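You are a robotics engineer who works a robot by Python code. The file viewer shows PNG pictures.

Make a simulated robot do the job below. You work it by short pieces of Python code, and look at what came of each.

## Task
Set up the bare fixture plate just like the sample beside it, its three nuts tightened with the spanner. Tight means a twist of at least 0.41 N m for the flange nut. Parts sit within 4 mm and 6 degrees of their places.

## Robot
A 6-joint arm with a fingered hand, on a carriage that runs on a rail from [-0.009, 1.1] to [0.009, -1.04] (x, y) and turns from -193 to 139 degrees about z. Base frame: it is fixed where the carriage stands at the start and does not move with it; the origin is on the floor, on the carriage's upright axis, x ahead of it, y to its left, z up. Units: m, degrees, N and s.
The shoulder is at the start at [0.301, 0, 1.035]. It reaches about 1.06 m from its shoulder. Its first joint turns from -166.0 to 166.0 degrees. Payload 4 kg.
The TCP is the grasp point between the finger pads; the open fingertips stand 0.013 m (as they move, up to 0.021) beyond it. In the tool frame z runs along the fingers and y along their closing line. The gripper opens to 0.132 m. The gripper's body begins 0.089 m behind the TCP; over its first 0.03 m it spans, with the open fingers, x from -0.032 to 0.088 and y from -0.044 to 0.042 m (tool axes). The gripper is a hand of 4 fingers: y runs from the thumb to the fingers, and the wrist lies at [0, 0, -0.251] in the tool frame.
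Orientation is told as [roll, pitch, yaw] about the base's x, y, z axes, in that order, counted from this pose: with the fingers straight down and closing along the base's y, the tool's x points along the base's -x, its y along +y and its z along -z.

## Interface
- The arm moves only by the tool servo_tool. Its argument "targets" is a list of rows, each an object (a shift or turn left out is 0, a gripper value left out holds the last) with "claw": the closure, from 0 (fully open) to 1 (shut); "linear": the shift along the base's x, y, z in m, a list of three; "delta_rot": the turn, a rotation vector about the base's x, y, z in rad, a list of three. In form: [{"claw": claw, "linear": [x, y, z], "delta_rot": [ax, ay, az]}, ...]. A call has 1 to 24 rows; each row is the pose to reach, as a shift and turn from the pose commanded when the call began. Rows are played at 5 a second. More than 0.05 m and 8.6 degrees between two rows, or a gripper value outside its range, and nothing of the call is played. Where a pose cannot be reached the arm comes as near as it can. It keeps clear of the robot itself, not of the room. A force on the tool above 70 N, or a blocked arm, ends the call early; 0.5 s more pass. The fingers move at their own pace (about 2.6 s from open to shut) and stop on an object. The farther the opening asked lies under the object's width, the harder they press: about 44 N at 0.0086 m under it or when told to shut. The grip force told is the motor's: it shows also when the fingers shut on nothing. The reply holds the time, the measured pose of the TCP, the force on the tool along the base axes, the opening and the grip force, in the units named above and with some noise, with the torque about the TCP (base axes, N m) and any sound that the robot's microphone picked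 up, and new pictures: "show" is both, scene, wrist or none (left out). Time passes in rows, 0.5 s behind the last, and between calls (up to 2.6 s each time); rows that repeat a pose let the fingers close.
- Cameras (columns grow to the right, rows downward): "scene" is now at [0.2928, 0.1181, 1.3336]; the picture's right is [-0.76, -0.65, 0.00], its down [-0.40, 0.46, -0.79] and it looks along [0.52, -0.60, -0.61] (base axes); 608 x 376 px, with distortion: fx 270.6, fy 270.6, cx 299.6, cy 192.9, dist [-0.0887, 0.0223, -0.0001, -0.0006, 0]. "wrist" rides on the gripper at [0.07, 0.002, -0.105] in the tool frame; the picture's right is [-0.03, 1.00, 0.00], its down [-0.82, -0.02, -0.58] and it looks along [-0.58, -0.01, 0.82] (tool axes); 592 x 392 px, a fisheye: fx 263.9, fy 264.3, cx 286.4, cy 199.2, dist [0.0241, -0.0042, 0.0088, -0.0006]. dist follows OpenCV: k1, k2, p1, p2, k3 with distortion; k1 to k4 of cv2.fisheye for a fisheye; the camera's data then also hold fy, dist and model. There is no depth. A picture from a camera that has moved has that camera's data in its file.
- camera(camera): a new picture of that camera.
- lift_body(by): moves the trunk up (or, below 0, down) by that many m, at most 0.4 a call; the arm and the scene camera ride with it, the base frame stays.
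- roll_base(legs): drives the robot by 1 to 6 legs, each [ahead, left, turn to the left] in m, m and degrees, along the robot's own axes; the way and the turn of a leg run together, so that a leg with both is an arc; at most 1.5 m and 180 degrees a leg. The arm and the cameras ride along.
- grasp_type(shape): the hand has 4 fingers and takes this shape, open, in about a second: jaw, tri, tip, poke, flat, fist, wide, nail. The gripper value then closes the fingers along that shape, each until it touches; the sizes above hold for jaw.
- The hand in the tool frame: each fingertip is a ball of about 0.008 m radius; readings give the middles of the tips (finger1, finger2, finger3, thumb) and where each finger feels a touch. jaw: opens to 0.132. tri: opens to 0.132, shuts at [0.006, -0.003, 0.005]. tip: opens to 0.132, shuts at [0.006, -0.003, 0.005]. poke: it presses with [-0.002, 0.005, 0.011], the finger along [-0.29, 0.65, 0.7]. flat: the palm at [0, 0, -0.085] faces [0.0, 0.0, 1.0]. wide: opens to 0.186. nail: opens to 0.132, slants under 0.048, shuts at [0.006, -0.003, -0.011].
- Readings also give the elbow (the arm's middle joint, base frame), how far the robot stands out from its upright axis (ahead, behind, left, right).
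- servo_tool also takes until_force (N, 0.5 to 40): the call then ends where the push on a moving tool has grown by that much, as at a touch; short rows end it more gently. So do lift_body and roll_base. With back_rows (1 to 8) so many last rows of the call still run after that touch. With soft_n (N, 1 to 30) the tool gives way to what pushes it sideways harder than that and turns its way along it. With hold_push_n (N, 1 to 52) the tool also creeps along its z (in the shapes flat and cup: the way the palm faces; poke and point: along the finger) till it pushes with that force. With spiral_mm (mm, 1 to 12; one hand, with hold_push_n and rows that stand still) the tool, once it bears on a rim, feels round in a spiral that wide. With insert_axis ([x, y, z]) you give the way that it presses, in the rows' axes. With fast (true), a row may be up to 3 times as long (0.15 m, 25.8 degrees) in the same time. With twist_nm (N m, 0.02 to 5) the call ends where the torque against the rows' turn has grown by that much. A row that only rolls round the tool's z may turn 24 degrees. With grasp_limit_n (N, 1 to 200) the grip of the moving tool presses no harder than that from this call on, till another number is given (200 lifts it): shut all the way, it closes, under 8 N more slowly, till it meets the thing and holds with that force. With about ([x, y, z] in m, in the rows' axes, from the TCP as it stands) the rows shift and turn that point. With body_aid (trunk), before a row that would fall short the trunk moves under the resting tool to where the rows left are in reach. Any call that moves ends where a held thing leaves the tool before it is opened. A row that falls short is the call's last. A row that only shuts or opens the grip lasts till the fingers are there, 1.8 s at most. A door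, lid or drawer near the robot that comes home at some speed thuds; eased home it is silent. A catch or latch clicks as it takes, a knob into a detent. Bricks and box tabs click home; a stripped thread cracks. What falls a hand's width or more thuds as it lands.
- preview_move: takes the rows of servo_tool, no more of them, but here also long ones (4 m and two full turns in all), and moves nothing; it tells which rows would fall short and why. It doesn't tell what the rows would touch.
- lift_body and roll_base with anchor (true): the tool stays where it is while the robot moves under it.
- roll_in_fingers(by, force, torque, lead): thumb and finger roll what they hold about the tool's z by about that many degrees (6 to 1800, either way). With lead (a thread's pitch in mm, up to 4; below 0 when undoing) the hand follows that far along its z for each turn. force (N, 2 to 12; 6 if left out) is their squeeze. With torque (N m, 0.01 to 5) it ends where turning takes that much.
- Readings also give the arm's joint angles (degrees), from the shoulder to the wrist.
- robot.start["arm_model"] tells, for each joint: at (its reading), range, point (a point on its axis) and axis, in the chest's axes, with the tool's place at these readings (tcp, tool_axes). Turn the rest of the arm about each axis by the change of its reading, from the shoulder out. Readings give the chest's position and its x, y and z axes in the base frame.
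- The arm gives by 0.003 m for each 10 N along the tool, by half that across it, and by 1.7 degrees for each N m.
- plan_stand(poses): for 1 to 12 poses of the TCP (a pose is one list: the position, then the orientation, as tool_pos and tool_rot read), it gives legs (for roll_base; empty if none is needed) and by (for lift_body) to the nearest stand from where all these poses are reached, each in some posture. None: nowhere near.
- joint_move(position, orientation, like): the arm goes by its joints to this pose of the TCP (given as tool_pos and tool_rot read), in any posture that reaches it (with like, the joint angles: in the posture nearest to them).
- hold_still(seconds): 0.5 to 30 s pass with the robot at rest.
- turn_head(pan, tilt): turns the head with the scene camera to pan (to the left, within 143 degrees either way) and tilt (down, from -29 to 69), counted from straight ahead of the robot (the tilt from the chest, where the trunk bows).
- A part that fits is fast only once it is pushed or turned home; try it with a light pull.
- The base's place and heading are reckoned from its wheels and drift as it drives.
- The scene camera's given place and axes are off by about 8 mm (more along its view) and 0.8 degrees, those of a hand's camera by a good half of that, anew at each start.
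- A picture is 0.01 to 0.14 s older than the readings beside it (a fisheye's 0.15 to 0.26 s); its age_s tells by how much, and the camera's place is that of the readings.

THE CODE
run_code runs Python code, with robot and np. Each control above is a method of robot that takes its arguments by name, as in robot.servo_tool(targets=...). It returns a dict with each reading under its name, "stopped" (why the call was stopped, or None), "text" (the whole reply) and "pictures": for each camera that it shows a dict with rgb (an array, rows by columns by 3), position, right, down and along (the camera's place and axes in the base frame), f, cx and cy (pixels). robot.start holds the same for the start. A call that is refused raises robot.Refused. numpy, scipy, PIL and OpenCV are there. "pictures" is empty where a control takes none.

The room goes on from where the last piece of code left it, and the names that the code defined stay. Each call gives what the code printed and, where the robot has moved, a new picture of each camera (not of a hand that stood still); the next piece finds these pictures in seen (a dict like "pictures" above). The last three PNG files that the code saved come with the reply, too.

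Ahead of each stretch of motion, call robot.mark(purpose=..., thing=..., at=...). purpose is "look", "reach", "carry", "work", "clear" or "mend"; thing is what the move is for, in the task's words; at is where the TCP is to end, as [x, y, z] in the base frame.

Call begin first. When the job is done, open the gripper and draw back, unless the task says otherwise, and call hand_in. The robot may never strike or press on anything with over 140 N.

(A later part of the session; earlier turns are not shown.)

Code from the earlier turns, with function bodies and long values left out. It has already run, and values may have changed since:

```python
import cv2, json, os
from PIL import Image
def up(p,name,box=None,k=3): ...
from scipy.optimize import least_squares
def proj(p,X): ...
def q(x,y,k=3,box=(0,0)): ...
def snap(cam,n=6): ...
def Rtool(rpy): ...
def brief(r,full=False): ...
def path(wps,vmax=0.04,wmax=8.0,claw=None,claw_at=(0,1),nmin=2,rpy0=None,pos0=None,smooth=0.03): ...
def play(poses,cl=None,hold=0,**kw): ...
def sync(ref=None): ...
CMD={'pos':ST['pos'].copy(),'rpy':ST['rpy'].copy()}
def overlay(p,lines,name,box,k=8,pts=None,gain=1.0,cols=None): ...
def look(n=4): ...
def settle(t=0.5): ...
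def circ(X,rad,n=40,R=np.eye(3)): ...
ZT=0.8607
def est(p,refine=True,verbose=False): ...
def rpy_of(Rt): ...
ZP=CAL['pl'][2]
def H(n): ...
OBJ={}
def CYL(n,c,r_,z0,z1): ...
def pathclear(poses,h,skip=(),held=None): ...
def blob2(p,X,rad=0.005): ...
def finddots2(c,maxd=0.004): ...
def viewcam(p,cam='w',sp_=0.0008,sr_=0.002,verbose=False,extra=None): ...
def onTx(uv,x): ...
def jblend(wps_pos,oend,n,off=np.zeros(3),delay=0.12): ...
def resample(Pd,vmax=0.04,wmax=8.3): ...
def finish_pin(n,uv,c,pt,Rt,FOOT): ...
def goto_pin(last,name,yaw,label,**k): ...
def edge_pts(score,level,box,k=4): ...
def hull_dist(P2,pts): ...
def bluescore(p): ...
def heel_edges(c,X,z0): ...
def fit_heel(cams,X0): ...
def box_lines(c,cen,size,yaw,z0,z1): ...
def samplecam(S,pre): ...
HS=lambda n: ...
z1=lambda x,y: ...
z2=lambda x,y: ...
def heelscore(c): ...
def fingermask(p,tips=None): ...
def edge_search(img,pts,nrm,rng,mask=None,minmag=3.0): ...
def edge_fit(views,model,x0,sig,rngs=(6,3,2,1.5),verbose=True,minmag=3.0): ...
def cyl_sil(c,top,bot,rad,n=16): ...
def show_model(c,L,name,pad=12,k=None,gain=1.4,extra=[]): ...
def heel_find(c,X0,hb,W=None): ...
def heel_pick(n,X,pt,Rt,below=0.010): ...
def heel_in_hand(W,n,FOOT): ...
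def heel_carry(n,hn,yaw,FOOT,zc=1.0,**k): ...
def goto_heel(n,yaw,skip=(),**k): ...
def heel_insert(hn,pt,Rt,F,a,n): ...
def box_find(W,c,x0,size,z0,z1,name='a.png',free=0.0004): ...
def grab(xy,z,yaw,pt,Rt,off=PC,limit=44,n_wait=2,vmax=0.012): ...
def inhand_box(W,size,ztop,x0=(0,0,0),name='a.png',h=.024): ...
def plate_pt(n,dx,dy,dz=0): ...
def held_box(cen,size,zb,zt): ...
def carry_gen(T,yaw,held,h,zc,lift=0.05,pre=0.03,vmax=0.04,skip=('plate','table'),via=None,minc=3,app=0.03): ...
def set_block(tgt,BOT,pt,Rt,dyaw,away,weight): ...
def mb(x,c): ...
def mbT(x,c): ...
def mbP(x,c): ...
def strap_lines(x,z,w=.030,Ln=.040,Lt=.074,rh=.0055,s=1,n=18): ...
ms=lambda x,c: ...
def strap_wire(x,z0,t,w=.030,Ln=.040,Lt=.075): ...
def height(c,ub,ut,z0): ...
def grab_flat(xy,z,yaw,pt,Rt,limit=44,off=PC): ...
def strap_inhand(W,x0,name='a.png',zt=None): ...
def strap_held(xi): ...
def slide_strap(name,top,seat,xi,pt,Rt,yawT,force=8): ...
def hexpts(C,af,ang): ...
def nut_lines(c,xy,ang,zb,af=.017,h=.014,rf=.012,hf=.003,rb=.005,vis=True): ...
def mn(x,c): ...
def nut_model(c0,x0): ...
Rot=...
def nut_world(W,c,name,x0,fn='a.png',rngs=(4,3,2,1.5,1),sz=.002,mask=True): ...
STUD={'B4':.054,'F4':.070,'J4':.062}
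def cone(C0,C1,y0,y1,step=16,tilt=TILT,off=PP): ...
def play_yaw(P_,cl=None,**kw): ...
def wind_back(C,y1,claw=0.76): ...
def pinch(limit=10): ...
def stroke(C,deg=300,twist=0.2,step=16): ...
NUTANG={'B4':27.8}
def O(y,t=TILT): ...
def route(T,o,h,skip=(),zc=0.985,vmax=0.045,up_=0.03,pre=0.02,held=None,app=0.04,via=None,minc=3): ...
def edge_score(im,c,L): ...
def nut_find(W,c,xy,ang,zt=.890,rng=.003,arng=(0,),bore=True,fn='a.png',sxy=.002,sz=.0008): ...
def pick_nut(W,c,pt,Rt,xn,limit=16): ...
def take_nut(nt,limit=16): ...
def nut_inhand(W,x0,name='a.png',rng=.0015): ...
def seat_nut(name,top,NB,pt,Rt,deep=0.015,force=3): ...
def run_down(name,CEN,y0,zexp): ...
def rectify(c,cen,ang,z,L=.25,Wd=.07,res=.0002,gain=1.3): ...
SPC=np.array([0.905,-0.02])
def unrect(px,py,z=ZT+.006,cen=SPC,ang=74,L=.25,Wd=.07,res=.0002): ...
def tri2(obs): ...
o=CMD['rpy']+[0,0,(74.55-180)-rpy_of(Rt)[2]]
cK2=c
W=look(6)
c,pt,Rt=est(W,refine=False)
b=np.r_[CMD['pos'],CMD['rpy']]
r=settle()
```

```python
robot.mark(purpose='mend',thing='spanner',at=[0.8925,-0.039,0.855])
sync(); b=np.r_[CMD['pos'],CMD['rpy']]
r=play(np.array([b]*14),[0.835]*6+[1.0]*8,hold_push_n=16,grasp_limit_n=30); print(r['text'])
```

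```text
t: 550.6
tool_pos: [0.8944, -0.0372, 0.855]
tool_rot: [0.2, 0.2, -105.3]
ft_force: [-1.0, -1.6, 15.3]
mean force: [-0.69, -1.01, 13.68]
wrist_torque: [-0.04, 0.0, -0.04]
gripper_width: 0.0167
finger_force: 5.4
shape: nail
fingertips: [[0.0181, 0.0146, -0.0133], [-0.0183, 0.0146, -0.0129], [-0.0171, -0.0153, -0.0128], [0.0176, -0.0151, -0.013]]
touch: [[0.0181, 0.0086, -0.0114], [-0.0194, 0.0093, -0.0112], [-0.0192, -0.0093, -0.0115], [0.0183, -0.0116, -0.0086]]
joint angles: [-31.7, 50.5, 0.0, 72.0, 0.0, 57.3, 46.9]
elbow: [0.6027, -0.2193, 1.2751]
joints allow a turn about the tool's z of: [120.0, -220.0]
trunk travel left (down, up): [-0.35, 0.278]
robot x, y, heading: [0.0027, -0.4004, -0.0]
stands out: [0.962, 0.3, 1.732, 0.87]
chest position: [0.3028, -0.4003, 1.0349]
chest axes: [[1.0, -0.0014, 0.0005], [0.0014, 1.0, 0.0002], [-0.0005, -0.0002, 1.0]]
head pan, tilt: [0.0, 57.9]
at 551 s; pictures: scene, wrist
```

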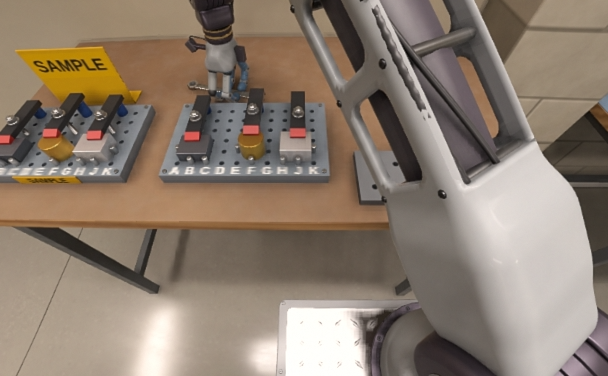

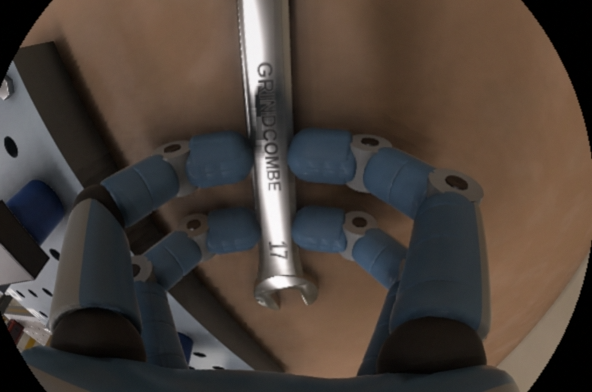

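```python
robot.mark(purpose='carry',thing='spanner',at=[0.8925,-0.039,0.868])
sync(); b=np.r_[CMD['pos'],CMD['rpy']]
r=play(np.array([b+[0,0,z,0,0,0] for z in(.002,.004,.006,.008,.010,.012,.012,.012)]),[1.0]*8); print(r['text'])
r=settle(); brief(r,1)
W=look(6); c,pt,Rt=est(W,refine=False); print(pt,rpy_of(Rt))
up(W,'a.png',(170,110,380,320),5)
```

```text
t: 552.4
tool_pos: [0.8925, -0.0379, 0.8595]
tool_rot: [0.0, 0.1, -105.3]
ft_force: [-0.8, 0.4, -1.6]
mean force: [0.26, 0.16, -0.85]
wrist_torque: [0.07, 0.01, 0.0]
gripper_width: 0.015
finger_force: 5.4
shape: nail
fingertips: [[0.0172, 0.012, -0.0119], [-0.0182, 0.0151, -0.0122], [-0.0177, -0.0149, -0.0118], [0.0185, -0.0144, -0.011]]
touch: [[0.017, 0.0077, -0.0067], [-0.0199, 0.0089, -0.007], [-0.0197, -0.01, -0.007], [0.0184, -0.0101, -0.0083]]
joint angles: [-31.7, 50.1, 0.0, 71.9, 0.1, 57.9, 46.8]
elbow: [0.6023, -0.2131, 1.2754]
joints allow a turn about the tool's z of: [120.0, -220.0]
trunk travel left (down, up): [-0.35, 0.278]
robot x, y, heading: [0.0027, -0.4004, -0.0]
stands out: [0.961, 0.3, 1.732, 0.87]
chest position: [0.3032, -0.4001, 1.0348]
chest axes: [[1.0, -0.0014, 0.0], [0.0014, 1.0, 0.0], [0.0, 0.0, 1.0]]
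head pan, tilt: [0.0, 57.9]
t 552.9 | stopped None | tool_pos [0.8926, -0.0379, 0.8595] | tool_rot [0.0, 0.1, -105.2] | ft_force [-0.2, -0.1, -1.1] | wrist_torque [0.01, 0.0, 0.02] | gripper_width 0.015 | finger_force 5.2
    {'mean force': [0.12, 0.02, -0.7], 'touch': [[0.017, 0.0079, -0.0064], [-0.0199, 0.0085, -0.0066], [-0.0207, -0.0105, -0.0071], [0.0187, -0.0094, -0.0083]]}
    tips [[0.0172, 0.012, -0.0119], [-0.0182, 0.0151, -0.0122], [-0.0177, -0.0149, -0.0118], [0.0185, -0.0144, -0.011]] q [-31.7, 50.2, 0.0, 71.9, 0.1, 57.9, 46.8]
[ 0.893  -0.0402  0.8573] [  -0.1775   -0.0054 -105.2203]
at 553 s; pictures: scene, wrist, a.png
```

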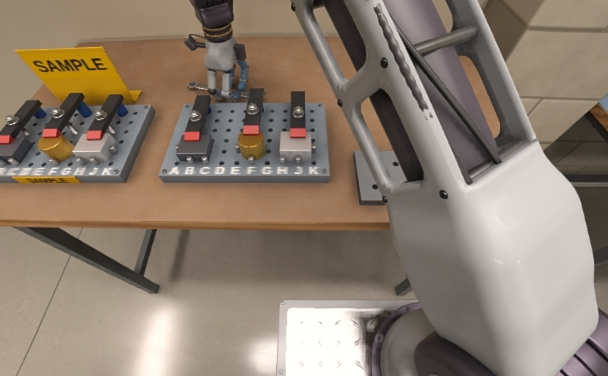

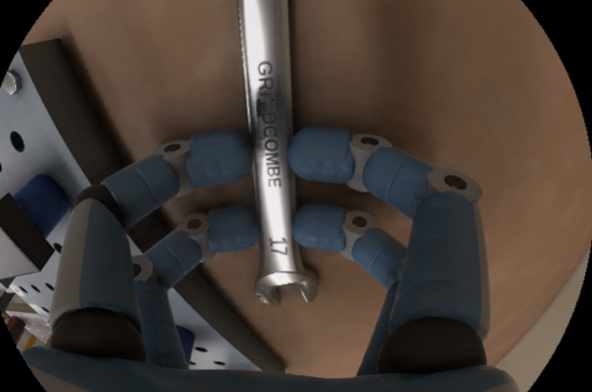

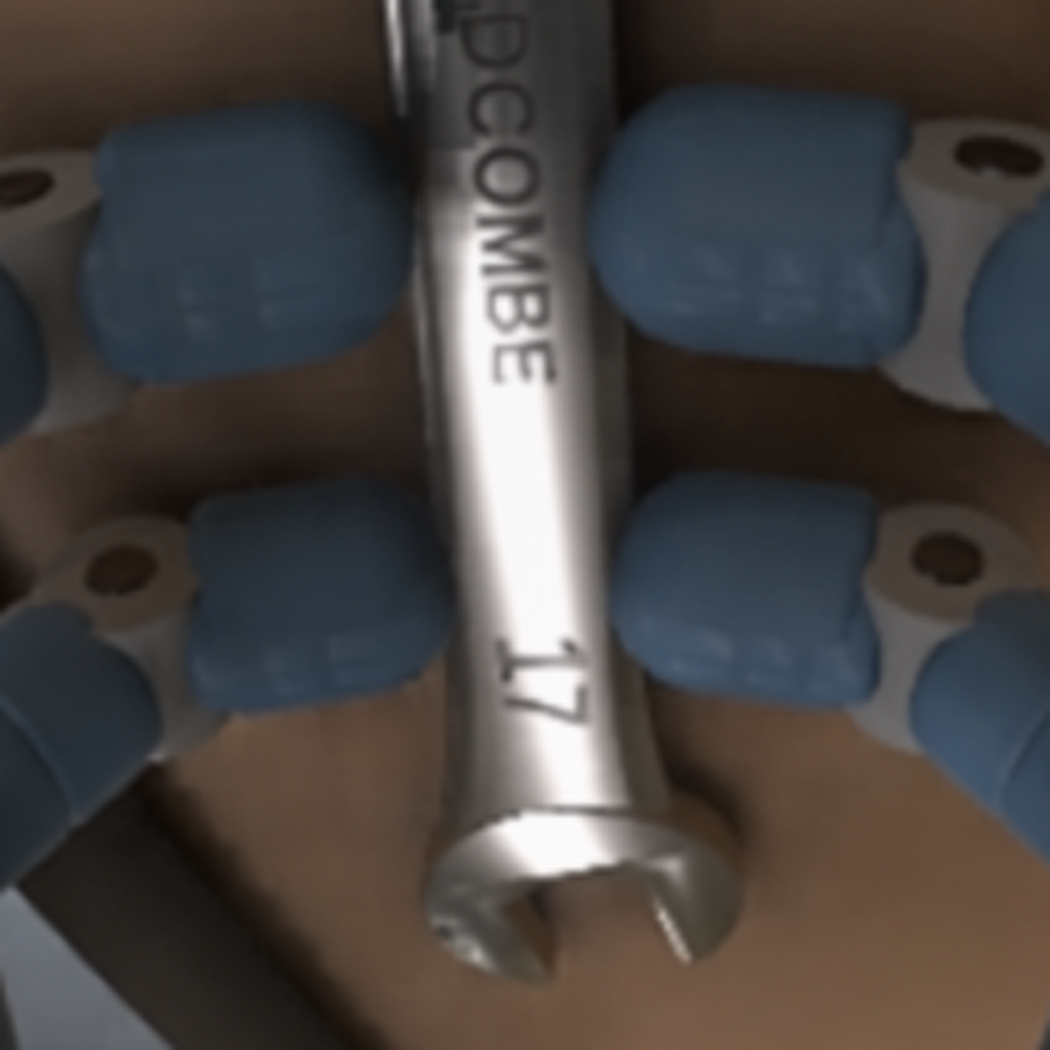

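```python
sync(); b=np.r_[CMD['pos'],CMD['rpy']]
r=play(np.array([b+[0,0,z,0,0,0] for z in(.003,.008,.008,.008)]),None); print(r['text'])
r=settle(); brief(r,1)
W=look(6); c,pt,Rt=est(W,refine=False); print(pt,rpy_of(Rt))
up(W,'a.png',(170,110,380,320),5)
```

```text
t: 554.2
tool_pos: [0.8914, -0.0383, 0.8662]
tool_rot: [0.0, 0.0, -105.2]
ft_force: [-0.3, 0.3, -2.2]
mean force: [-0.03, -0.13, -1.26]
wrist_torque: [-0.01, 0.01, -0.04]
gripper_width: 0.0148
finger_force: 9.1
shape: nail
fingertips: [[0.0178, 0.0142, -0.0121], [-0.0177, 0.0139, -0.0121], [-0.0177, -0.0149, -0.0118], [0.0185, -0.0144, -0.011]]
touch: [[0.018, 0.0076, -0.005], [-0.0196, 0.0088, -0.0081], [-0.0173, -0.0103, -0.006], [0.0173, -0.0098, -0.0055]]
joint angles: [-31.7, 49.6, 0.0, 71.6, 0.0, 58.8, 46.8]
elbow: [0.6011, -0.2193, 1.278]
joints allow a turn about the tool's z of: [120.0, -220.0]
trunk travel left (down, up): [-0.35, 0.278]
robot x, y, heading: [0.0027, -0.4004, -0.0]
stands out: [0.961, 0.3, 1.732, 0.87]
chest position: [0.3032, -0.4001, 1.0348]
chest axes: [[1.0, -0.0014, 0.0], [0.0014, 1.0, 0.0], [0.0, 0.0, 1.0]]
head pan, tilt: [0.0, 57.9]
t 554.7 | stopped None | tool_pos [0.8914, -0.0383, 0.866] | tool_rot [0.0, 0.0, -105.2] | ft_force [0.2, 0.4, -1.2] | wrist_torque [-0.01, -0.02, 0.0] | gripper_width 0.0142 | finger_force 6.5
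    {'mean force': [0.11, 0.05, -1.25], 'touch': [[0.0211, 0.0078, -0.0064], [-0.0175, 0.0089, -0.0068], [-0.0174, -0.0095, -0.0062], [0.0181, -0.0085, -0.005]]}
    tips [[0.0188, 0.013, -0.0114], [-0.0177, 0.0139, -0.0121], [-0.0177, -0.0149, -0.0118], [0.0185, -0.0144, -0.011]] q [-31.7, 49.6, 0.0, 71.6, 0.0, 58.8, 46.8]
[ 0.8915 -0.0395  0.866 ] [  -0.0295   -0.1033 -105.2528]
at 555 s; pictures: scene, wrist, a.png
```

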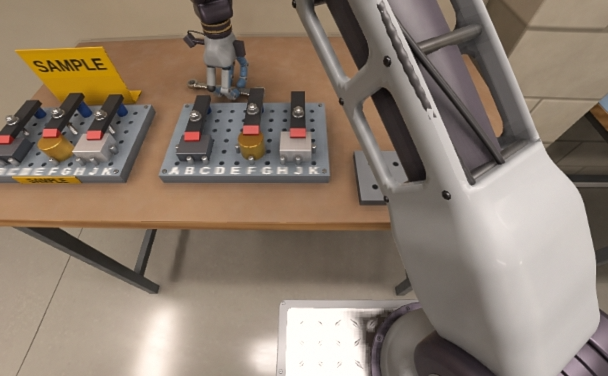

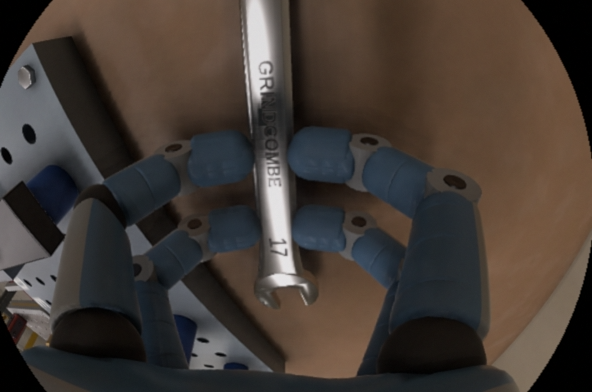

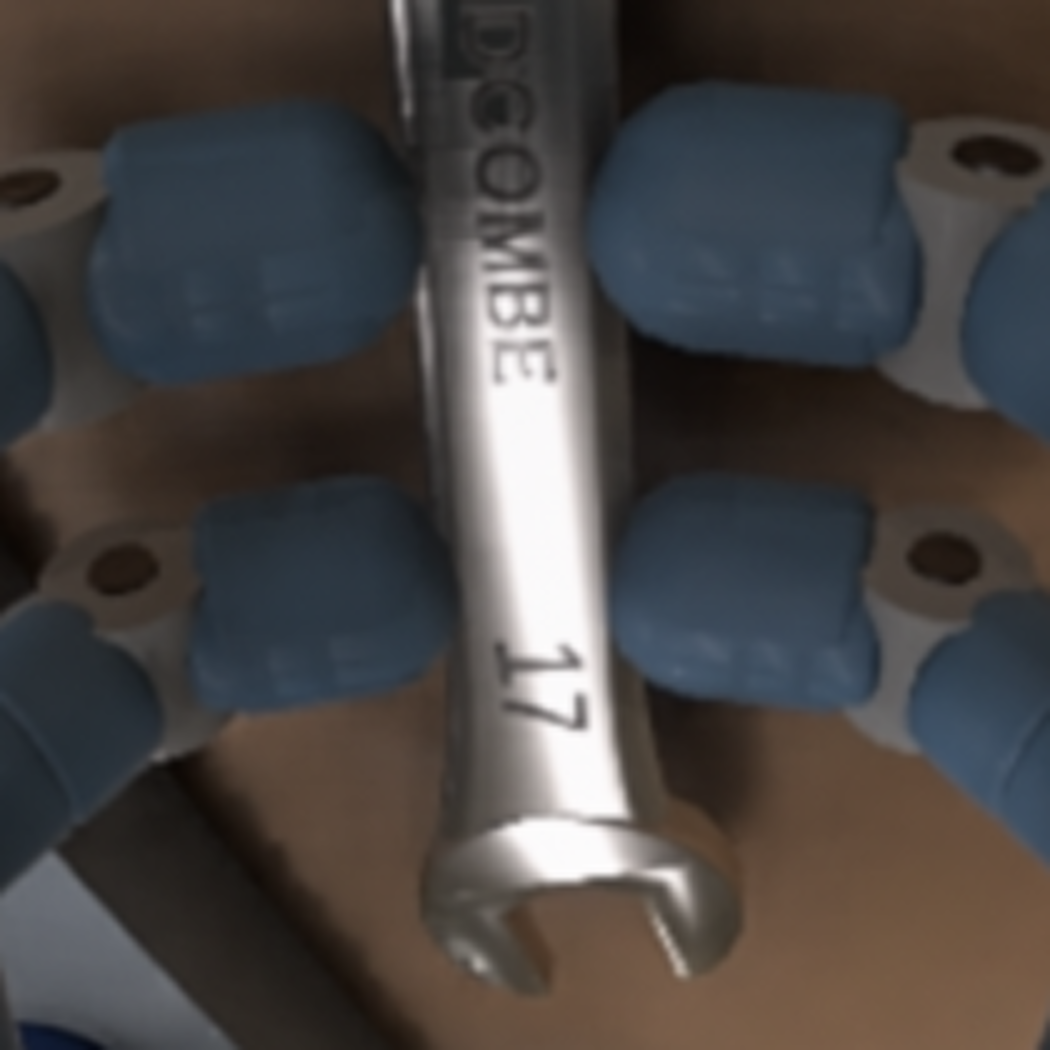

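```python
Wa=W
r=settle(1.5); brief(r,1)
W=look(6)
g0=Wa['rgb'].astype(np.float32).mean(2); g1=W['rgb'].astype(np.float32).mean(2)
for nm,(x0,y0,x1,y1) in dict(jaw=(250,262,325,315),mark=(268,232,292,262),text=(252,55,284,125),fingerL=(150,130,250,190),fingerR=(292,125,390,185)).items():
    wm=np.eye(2,3,dtype=np.float32); wm[:,2]=[x0,y0]
    try:
        cc,wm=cv2.findTransformECC(g0[y0:y1,x0:x1],g1,wm,cv2.MOTION_TRANSLATION,(3,60,1e-5),None,1); print(nm,np.round(wm[:,2]-[x0,y0],2),round(cc,3))
    except Exception as e: print(nm,'fail')
```

```text
t 556.2 | stopped None | tool_pos [0.8914, -0.0383, 0.866] | tool_rot [0.0, 0.0, -105.2] | ft_force [-0.6, 0.1, -2.0] | wrist_torque [-0.02, 0.04, 0.02] | gripper_width 0.0149 | finger_force 5.1
    {'mean force': [-0.13, -0.03, -1.0], 'touch': [[0.0197, 0.0076, -0.0055], [-0.0186, 0.0092, -0.0084], [-0.0169, -0.0102, -0.0054], [0.0181, -0.0104, -0.006]]}
    tips [[0.0184, 0.0134, -0.0108], [-0.0177, 0.0139, -0.0121], [-0.0177, -0.0149, -0.0118], [0.0185, -0.0144, -0.011]] q [-31.7, 49.6, 0.0, 71.6, 0.0, 58.8, 46.8]
jaw [-0.98 -0.13] 0.973
mark [-1.74 -0.37] 0.892
text [-1.28 -0.13] 0.978
fingerL [-0.74  0.22] 0.995
fingerR [-0.23 -0.25] 0.995
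at 556 s; pictures: scene, wrist
```

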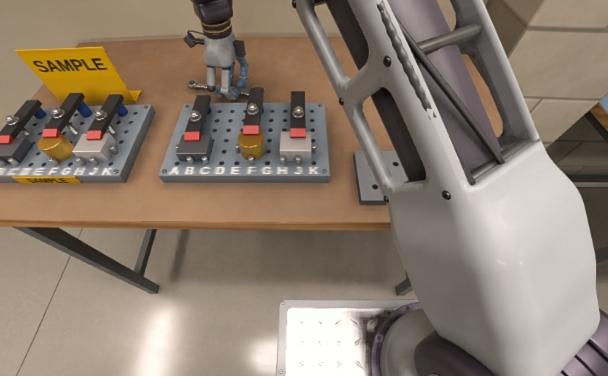

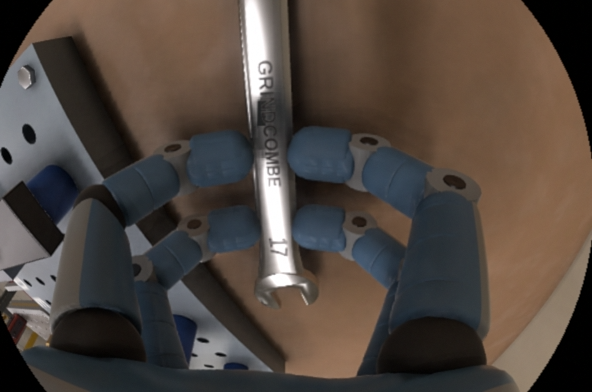

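```python
OBJ.pop('spanner',None); SP_HOME=dict(pos=np.array([0.8922,-0.0390,0.8578]),yaw=-105.25)
for k_ in STUD: CYL('stud'+k_,H(k_),.005,ZP,ZP+STUD[k_])
def sp_held(zb=-.001,zt=-.009,jx=-.075):
    g=[[x,y,z,.001] for x in np.arange(jx+.02,jx+.201,.008) for y in(-.009,0,.009) for z in(zb-.001,zt)]
    g+=[[jx+.003+.019*np.cos(t),-.003+.019*np.sin(t),z,.001] for t in np.linspace(0,6.28,14) for z in(zb-.001,zt)]
    g+=[[jx+.186+.0135*np.cos(t),.0135*np.sin(t),z,.001] for t in np.linspace(0,6.28,10) for z in(zb,zt)]
    return np.array(g)
PHI={k:(NUTANG[k]+15) for k in NUTANG}; print(PHI)
o=O(PHI['B4']-180,0); T=np.r_[H('B4')[:2],0.9445]-Rtool(o)@[0,-.0007,0]
p0=CMD['pos']; o0=CMD['rpy']
P_,cl=path([(np.r_[p0[:2]+[.0,.002],0.925],o0),(np.r_[p0[:2]+[-.02,.008],0.950],o0+(o-o0)*.2),(np.r_[T[:2]+[.015,-.003],0.950],o),(T,o)],vmax=0.016,smooth=0.025)
print(len(P_),pathclear(P_,.015,('table',),sp_held()),pathclear(P_[:-3],.015,('table',),sp_held()))
print(np.round(P_,3))
```

```text
{'B4': 42.8, 'F4': 56.0, 'J4': np.float64(54.145144429881796)}
17 [(7.1, 'held-studB4'), (7.6, 'held-studB4'), (8.1, 'held-studB4')] [(13.7, 'held-strapF4'), (14.0, 'held-strapF4'), (14.1, 'studB4')]
[[   0.893   -0.038    0.872    0.       0.1   -105.2  ]
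 [   0.893   -0.037    0.882    0.       0.1   -105.2  ]
 [   0.893   -0.037    0.897    0.       0.1   -105.2  ]
 [   0.892   -0.036    0.912    0.       0.099 -105.429]
 [   0.889   -0.035    0.927    0.       0.096 -106.48 ]
 [   0.881   -0.032    0.94     0.       0.088 -109.035]
 [   0.868   -0.029    0.947    0.       0.078 -112.346]
 [   0.853   -0.026    0.95     0.       0.067 -115.627]
 [   0.838   -0.022    0.95     0.       0.058 -118.768]
 [   0.824   -0.019    0.95     0.       0.048 -121.892]
 [   0.809   -0.016    0.95     0.       0.038 -125.016]
 [   0.794   -0.012    0.95     0.       0.028 -128.14 ]
 [   0.779   -0.009    0.95     0.       0.019 -131.264]
 [   0.764   -0.006    0.95     0.       0.009 -134.289]
 [   0.749   -0.003    0.949    0.       0.001 -136.764]
 [   0.74    -0.001    0.946    0.       0.    -137.2  ]
 [   0.736    0.       0.944    0.       0.    -137.2  ]]
at 556 s; pictures: none, as the robot has not moved
```

```python
robot.mark(purpose='carry',thing='spanner',at=list(T))
r=play(P_,None,grasp_limit_n=6); brief(r,1)
r=settle(); brief(r,1)
W=look(6); c,pt,Rt=est(W,verbose=True); print(pt,rpy_of(Rt)); print('stud top in tool',Rt.T@(H('B4')+[0,0,.054]-pt))
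overlay(c,[proj(c,circ(H('B4')+[0,0,.054],.005))],'a.png',(170,110,380,320),5)
```

```text
t 560.0 | stopped None | tool_pos [0.735, -0.001, 0.9431] | tool_rot [0.0, 0.0, -137.2] | ft_force [0.2, -0.2, -1.4] | wrist_torque [-0.01, -0.01, 0.0] | gripper_width 0.0147 | finger_force 6.1
    {'touch': [[0.0204, 0.0076, -0.0048], [-0.0191, 0.0092, -0.0077], [-0.017, -0.0094, -0.0058], [0.0179, -0.0101, -0.0061]], "joints allow a turn about the tool's z of": [80.0, -260.0]}
    tips [[0.0184, 0.0134, -0.0108], [-0.0177, 0.0139, -0.0121], [-0.0177, -0.0149, -0.0118], [0.0185, -0.0144, -0.011]] q [-43.0, 31.5, 0.0, 93.0, 0.0, 55.6, 90.0]
t 560.5 | stopped None | tool_pos [0.7351, -0.001, 0.9431] | tool_rot [0.0, 0.0, -137.1] | ft_force [0.1, -1.1, -0.9] | wrist_torque [0.0, 0.03, -0.01] | gripper_width 0.0147 | finger_force 4.7
    {'mean force': [0.48, -0.19, -1.24], 'touch': [[0.019, 0.0074, -0.0046], [-0.0194, 0.0087, -0.0085], [-0.0172, -0.0101, -0.0047], [0.018, -0.0104, -0.0069]]}
    tips [[0.0184, 0.0134, -0.0108], [-0.0177, 0.0139, -0.0121], [-0.0177, -0.0149, -0.0118], [0.0176, -0.0147, -0.0109]] q [-43.0, 31.6, 0.0, 92.9, 0.0, 55.6, 89.9]
viewcam n 3 e [ 0.3  -0.5  -0.46 -0.47 -0.69  0.78] rms 0.067
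[ 0.7352 -0.0015  0.9432] [  -0.0488   -0.168  -137.1307]
stud top in tool [ 0.0014 -0.0016  0.0047]
at 560 s; pictures: scene, wrist, a.png
```

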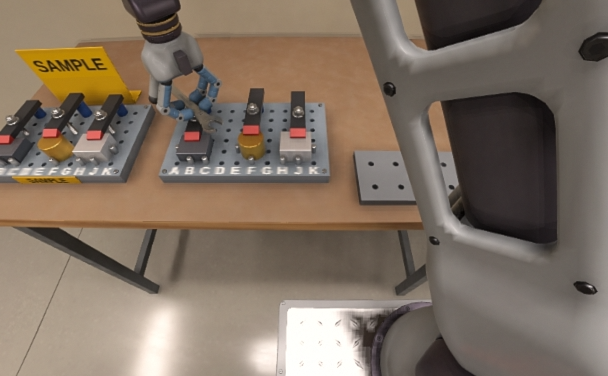

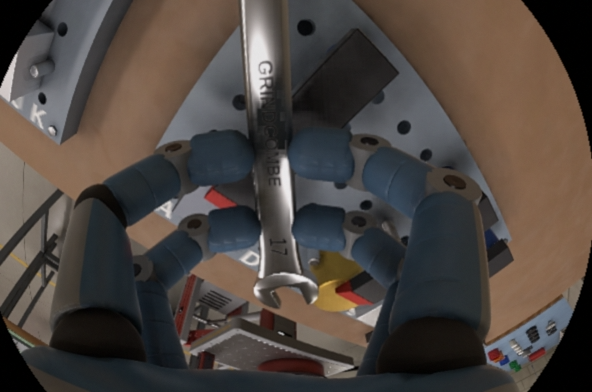

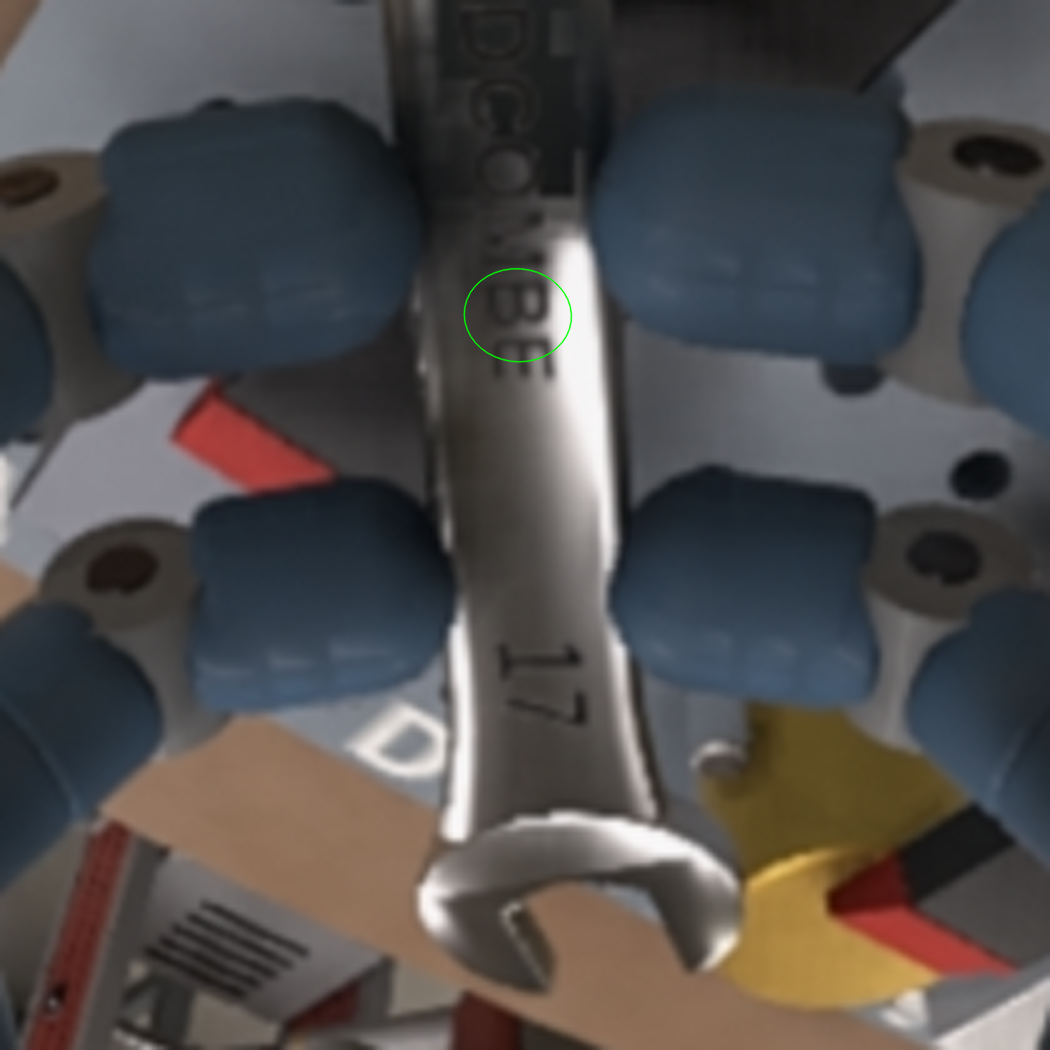

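```python
robot.mark(purpose='mend',thing='spanner',at=list(CMD['pos']-[0,0,.012]))
b=np.r_[CMD['pos']+Rt@np.array([-.0005,-.0009,0]),CMD['rpy']]
zs=[-.002,-.004,-.006,-.007,-.008,-.009,-.010,-.011,-.012,-.012,-.012]
r=play(np.array([b+[0,0,z,0,0,0] for z in zs]),None,0,until_force=14); brief(r,1)
W=look(4); up(W,'a.png',(170,110,380,330),5)
```

```text
t 562.8 | stopped None | tool_pos [0.7342, -0.0012, 0.9356] | tool_rot [0.0, 0.1, -137.1] | ft_force [-1.6, -0.3, 4.4] | wrist_torque [-0.01, -0.01, -0.07] | gripper_width 0.0145 | finger_force 4.9
    {'mean force': [-0.25, -0.54, 4.0], 'touch': [[0.0188, 0.0083, -0.0059], [-0.0192, 0.0087, -0.0079], [-0.0174, -0.0096, -0.0063], [0.0178, -0.0104, -0.0068]], "joints allow a turn about the tool's z of": [80.0, -260.0]}
    tips [[0.0184, 0.0134, -0.0108], [-0.0177, 0.0139, -0.0121], [-0.0177, -0.0149, -0.0118], [0.0176, -0.0147, -0.0109]] q [-43.0, 32.1, 0.0, 93.6, 0.0, 54.3, 90.0]
at 563 s; pictures: scene, wrist, a.png
```

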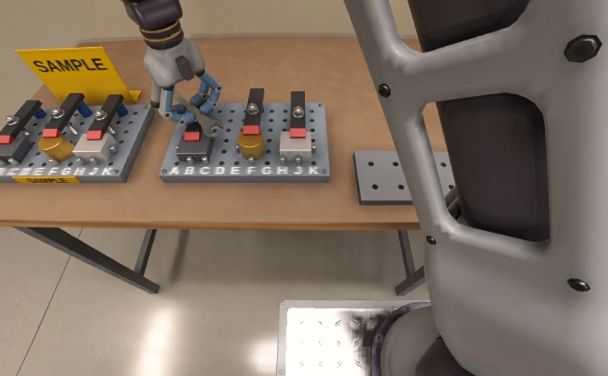

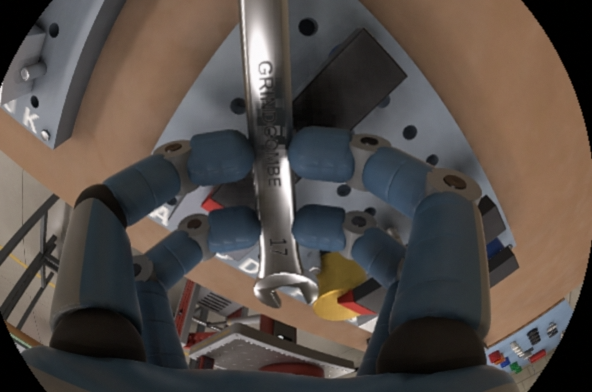

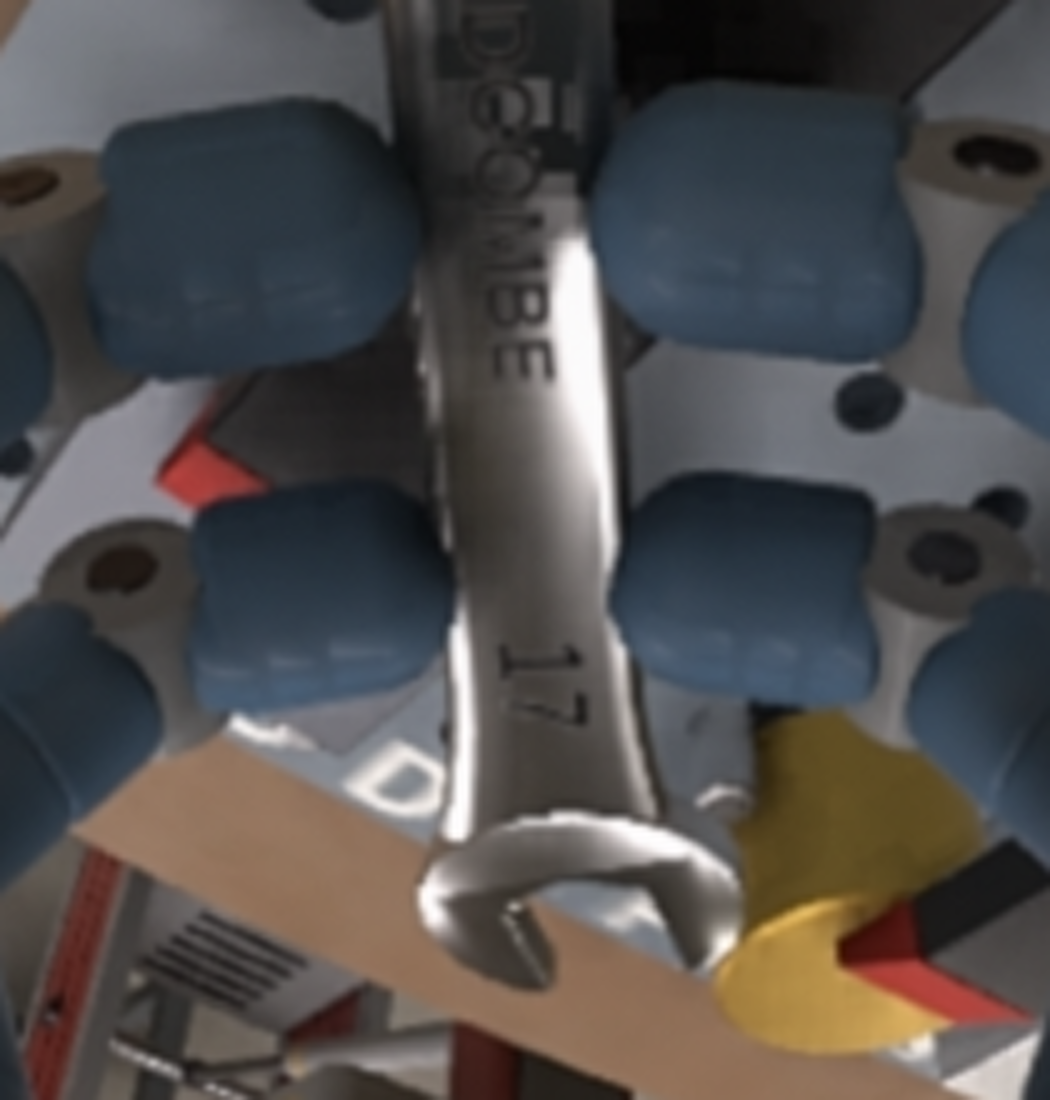

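```python
b=np.r_[CMD['pos'],CMD['rpy']]
zs=[-.001,-.002,-.003,-.004,-.005,-.006,-.006,-.006]
r=play(np.array([b+[0,0,z,0,0,0] for z in zs]),[1.0]*8,0,grasp_limit_n=3); brief(r,1)
r=settle(); brief(r,1)
W=look(4); up(W,'a.png',(170,110,380,330),5)
```

```text
t 564.7 | stopped stopped in row 8: the held thing left the tool; the commanded pose is now the measured one | tool_pos [0.7338, -0.0018, 0.9272] | tool_rot [0.0, 0.0, -137.1] | ft_force [0.1, 0.0, -1.0] | wrist_torque [0.02, 0.01, -0.02] | gripper_width 0.0158 | finger_force 3.2
    {'mean force': [-0.23, 0.1, 1.17], 'touch': [[0.0156, 0.0086, -0.0177], [-0.0201, 0.0092, -0.0049], [-0.0191, -0.0091, -0.0106], None], "joints allow a turn about the tool's z of": [80.0, -260.0], 'stopped in row 8': 'the held thing left the tool; the commanded pose is now the measured one'}
    tips [[0.0178, 0.013, -0.0125], [-0.0181, 0.0154, -0.0107], [-0.0177, -0.0149, -0.0118], [0.0176, -0.0158, -0.0112]] q [-43.0, 32.6, 0.0, 93.9, 0.0, 53.5, 90.0]
t 565.5 | stopped None | tool_pos [0.7339, -0.0018, 0.9274] | tool_rot [0.0, 0.0, -137.1] | ft_force [-0.1, -0.5, -1.0] | wrist_torque [-0.04, 0.03, -0.01] | gripper_width 0.0158 | finger_force 3.1
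    {'mean force': [0.12, -0.4, -0.11], 'touch': [[0.0159, 0.0092, -0.0177], [-0.0195, 0.0104, -0.0049], [-0.0175, -0.0086, -0.0104], None]}
    tips [[0.0178, 0.013, -0.0125], [-0.0178, 0.0151, -0.0108], [-0.0177, -0.0149, -0.0118], [0.0176, -0.0158, -0.0112]] q [-43.0, 32.6, 0.0, 93.9, 0.0, 53.6, 90.0]
at 567 s; pictures: scene, wrist, a.png
```

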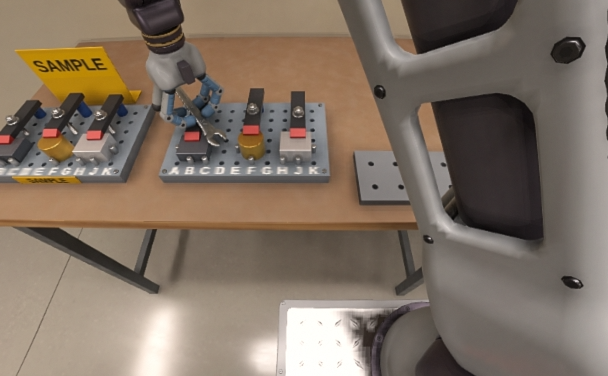

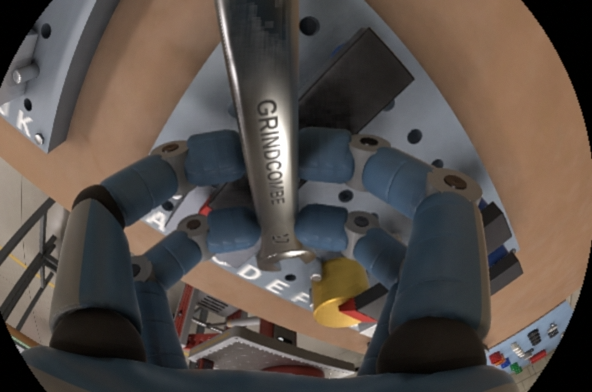

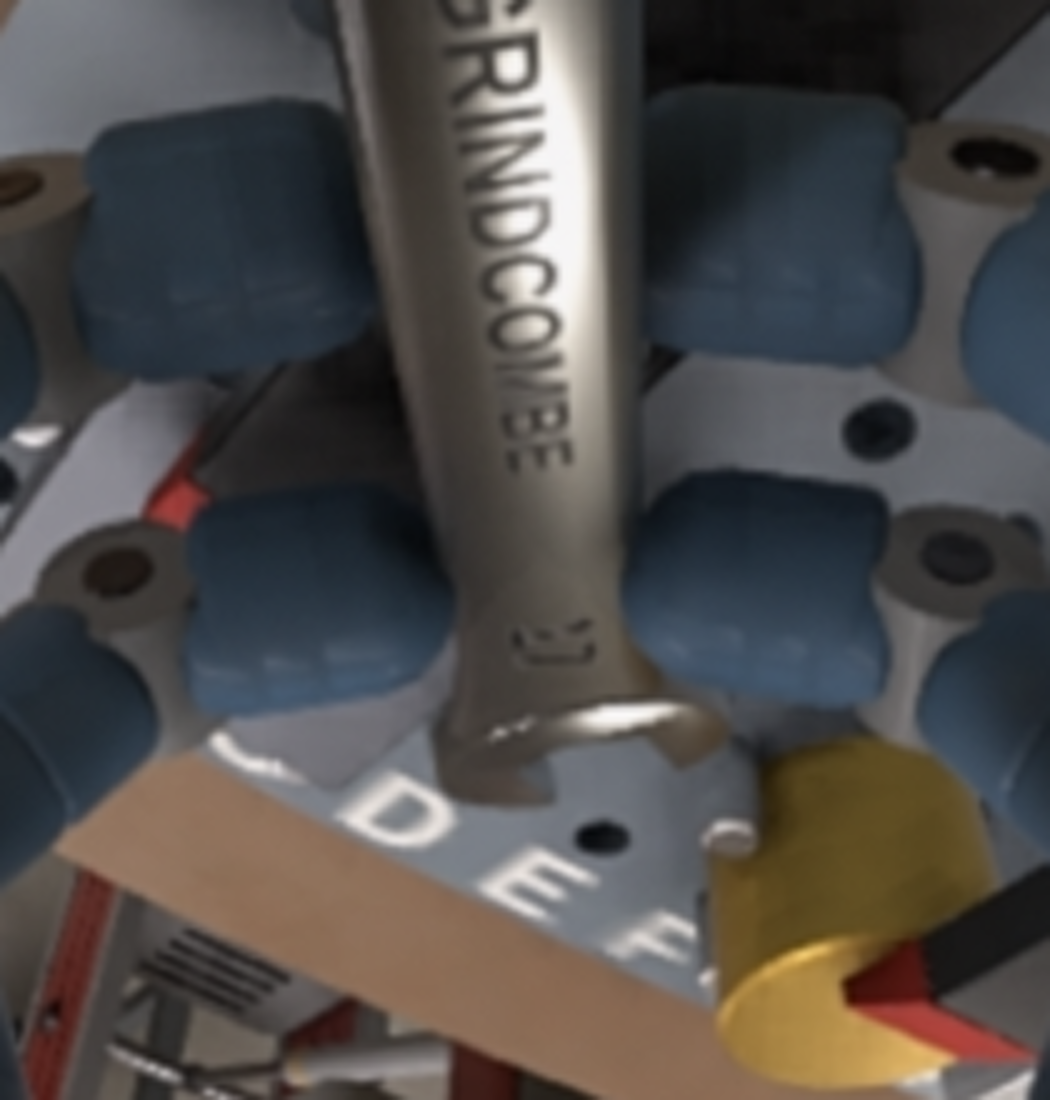

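```python
sync(); CMD['rpy']=O(-137.1,0)
b=np.r_[CMD['pos'],CMD['rpy']]
r=play(np.array([b+[0,0,z,0,0,0] for z in(0,0,.002,.004,.006,.008,.008)]),[1.0]*7,0,grasp_limit_n=5); brief(r,1)
r=settle(); brief(r,1)
W=look(6); c,pt,Rt=est(W,verbose=True); print(pt,rpy_of(Rt)); up(W,'a.png',(170,0,380,330),3)
S=snap('scene',4); up(S,'b.png',(130,50,290,180),6)
```

```text
t 570.6 | stopped None | tool_pos [0.7349, -0.0013, 0.9346] | tool_rot [0.0, 0.0, -137.1] | ft_force [-1.0, 0.5, -1.9] | wrist_torque [0.0, 0.01, 0.01] | gripper_width 0.0132 | finger_force 4.8
    {'touch': [[0.0157, 0.0076, -0.0175], [-0.0219, 0.0091, -0.0037], [-0.0189, -0.0095, -0.0045], [0.0163, -0.0094, -0.018]], "joints allow a turn about the tool's z of": [80.0, -260.0]}
    tips [[0.0173, 0.0111, -0.0129], [-0.0178, 0.0151, -0.0108], [-0.0177, -0.0152, -0.0108], [0.0179, -0.0132, -0.0119]] q [-43.0, 32.1, 0.0, 93.6, 0.0, 54.4, 90.0]
t 571.1 | stopped None | tool_pos [0.7349, -0.0013, 0.9347] | tool_rot [0.0, 0.0, -137.1] | ft_force [0.1, 0.2, -1.6] | wrist_torque [-0.03, 0.0, -0.02] | gripper_width 0.0132 | finger_force 4.9
    {'mean force': [0.09, 0.03, -1.36], 'touch': [[0.0163, 0.0073, -0.0182], [-0.0227, 0.0095, -0.004], [-0.0192, -0.0106, -0.0051], [0.016, -0.011, -0.0183]]}
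    tips [[0.0173, 0.0111, -0.0129], [-0.0178, 0.0151, -0.0108], [-0.0177, -0.0152, -0.0108], [0.0179, -0.0132, -0.0119]] q [-43.0, 32.1, 0.0, 93.6, 0.0, 54.5, 90.0]
viewcam n 3 e [ 1.38 -0.5   0.12 -0.29 -0.95  1.14] rms 0.123
[ 0.7345 -0.0016  0.9337] [   0.0095   -0.1911 -137.0351]
at 571 s; pictures: scene, wrist, a.png, b.png
```

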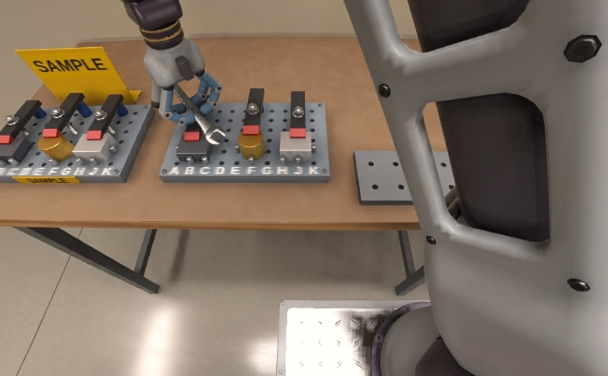

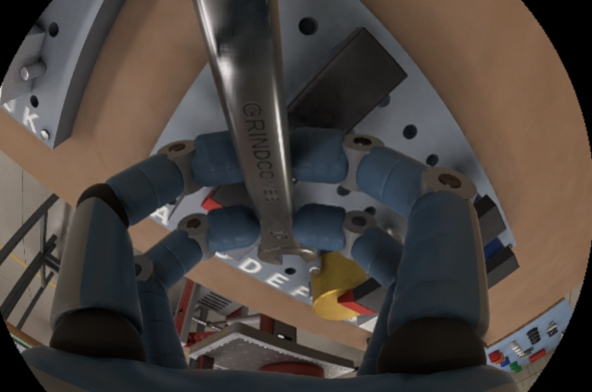

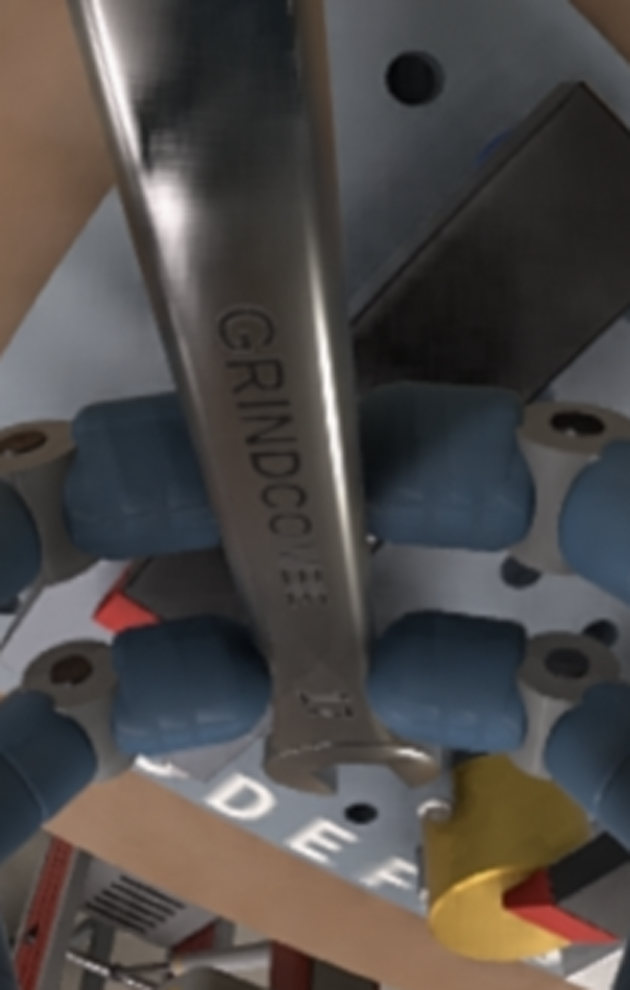

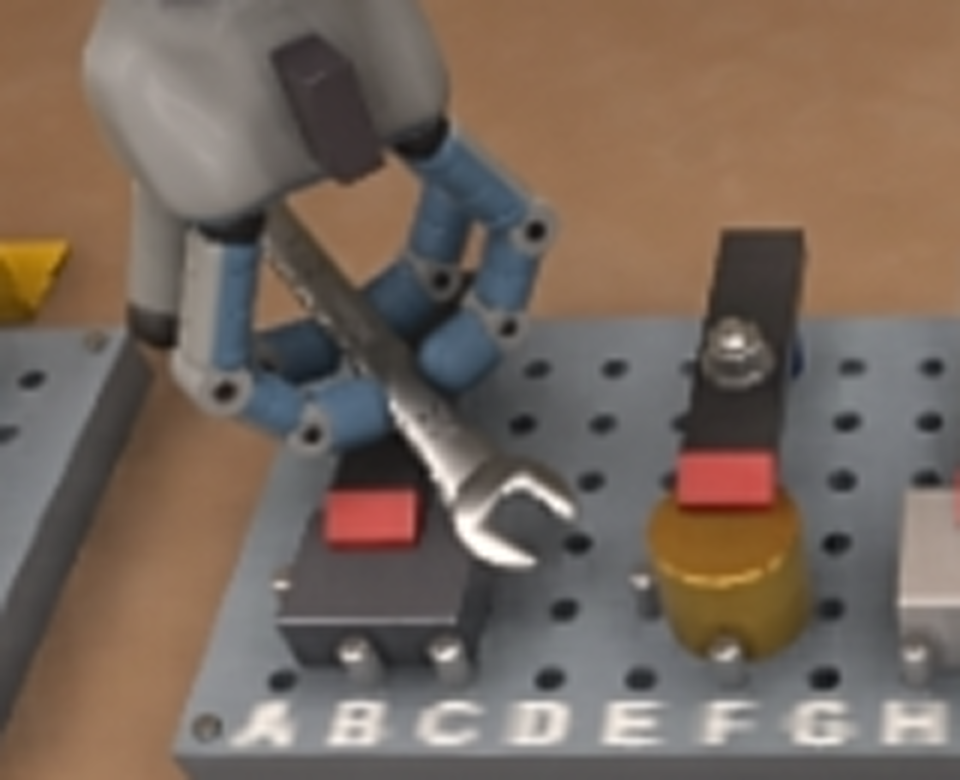

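```python
def spf(px,py,z=0.0):
    """rectified pixel -> spanner frame: origin at the jaw's seat, s to the ring, z up from the handle's top"""
    a=np.radians(0.5); d=np.array([px-143,163-py])*.0002
    return np.array([d[0]*np.cos(a)+d[1]*np.sin(a),-d[0]*np.sin(a)+d[1]*np.cos(a),z])
FT=dict(G=spf(770,136),E=spf(541,144),one=spf(371,144),tipU=spf(70,133,-.001),tipL=spf(97,223,-.001),apex=spf(192,150),neck=spf(250,148))
print({k:np.round(v*1000,1) for k,v in FT.items()})
cS_,n_=viewcam(S,'s',verbose=True)
def sp_pose(x): return x[:3],Rot.from_euler('xyz',x[3:],degrees=True).as_matrix()
def sp_fit(obs,x0,sig=(.01,.01,.01,4,10,10)):
    f=lambda x: np.concatenate([(proj(cc,np.array([sp_pose(x)[0]+sp_pose(x)[1]@FT[k]]))[0]-np.ravel(u))/s_ for cc,k,u,s_ in obs]+[(x-x0)/np.array(sig)])
    o=least_squares(f,x0,x_scale=np.array(sig)); print('res',np.round(o.fun,1)); return o.x
bw=(170,0,380,330); bs=(130,50,290,180)
obs=[(c,'G',q(245,327,3,bw),.7),(c,'E',q(305,597,3,bw),.7),(c,'one',q(322,697,3,bw),1),(c,'tipU',q(330,790,3,bw),1.5),(c,'tipL',q(428,783,3,bw),1.5),(cS_,'tipU',q(533,560,6,bs),.7),(cS_,'tipL',q(575,515,6,bs),.7),(cS_,'apex',q(522,476,6,bs),.7)]
xs_=sp_fit(obs,np.r_[0.684,-0.05,0.92,0,-24,43]); print(xs_)
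def sp_lines():
    a=np.radians(15); u=np.array([np.cos(a),np.sin(a),0]); v=np.array([-u[1],u[0],0]); hc=spf(160,157)
    t=np.radians(np.linspace(-128,155,40)); L=[hc+.0193*np.c_[np.cos(t),np.sin(t),0*t]]
    g=.0088; L.append(np.array([-.0135*u+g*v,.0051*u+g*v,.0102*u,.0051*u-g*v,-.0115*u-g*v]))
    s=np.array([250,300,350,430,600,900]); L.append(np.array([spf(a_,b_) for a_,b_ in zip(s,[82,91,95,96,97,98])])); L.append(np.array([spf(a_,b_) for a_,b_ in zip(s,[208,198,191,188,184,179])]))
    return L
def sp_show(cc,x,name,box,k,gain=1.2):
    p_,R_=sp_pose(x); return overlay(cc,[proj(cc,p_+l@R_.T) for l in sp_lines()],name,box,k,pts=[proj(cc,np.array([p_+R_@v]))[0] for v in FT.values()],gain=gain)
sp_show(c,xs_,'a.png',bw,3); sp_show(cS_,xs_,'b.png',bs,6)
p_,R_=sp_pose(xs_); print('in tool',Rt.T@(p_-pt),np.round(Rt.T@R_,3))
```

```text
{'G': array([125.4,   4.3,   0. ]), 'E': array([79.6,  3.1,  0. ]), 'one': array([45.6,  3.4,  0. ]), 'tipU': array([-14.5,   6.1,  -1. ]), 'tipL': array([ -9.3, -11.9,  -1. ]), 'apex': array([9.8, 2.5, 0. ]), 'neck': array([21.4,  2.8,  0. ])}
viewcam n 12 e [ 0.16 -0.18  0.14  0.05  0.61  0.34] rms 0.114
res [-1.2 -0.3  2.3  0.3  2.3  0.5  1.8  0.4 -3.1  0.2  0.8 -0.3 -0.8  0.5 -5.5  4.4  0.3 -0.3 -0.1 -0.3 -0.   0.2]
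[  0.6868  -0.0531   0.9187  -1.1689 -24.3083  45.0424]
in tool [-0.0699  0.0052  0.0152] [[ 0.909 -0.028 -0.415]
 [-0.033 -0.999 -0.005]
 [-0.415  0.019 -0.91 ]]
at 571 s; pictures: a.png, b.png
```

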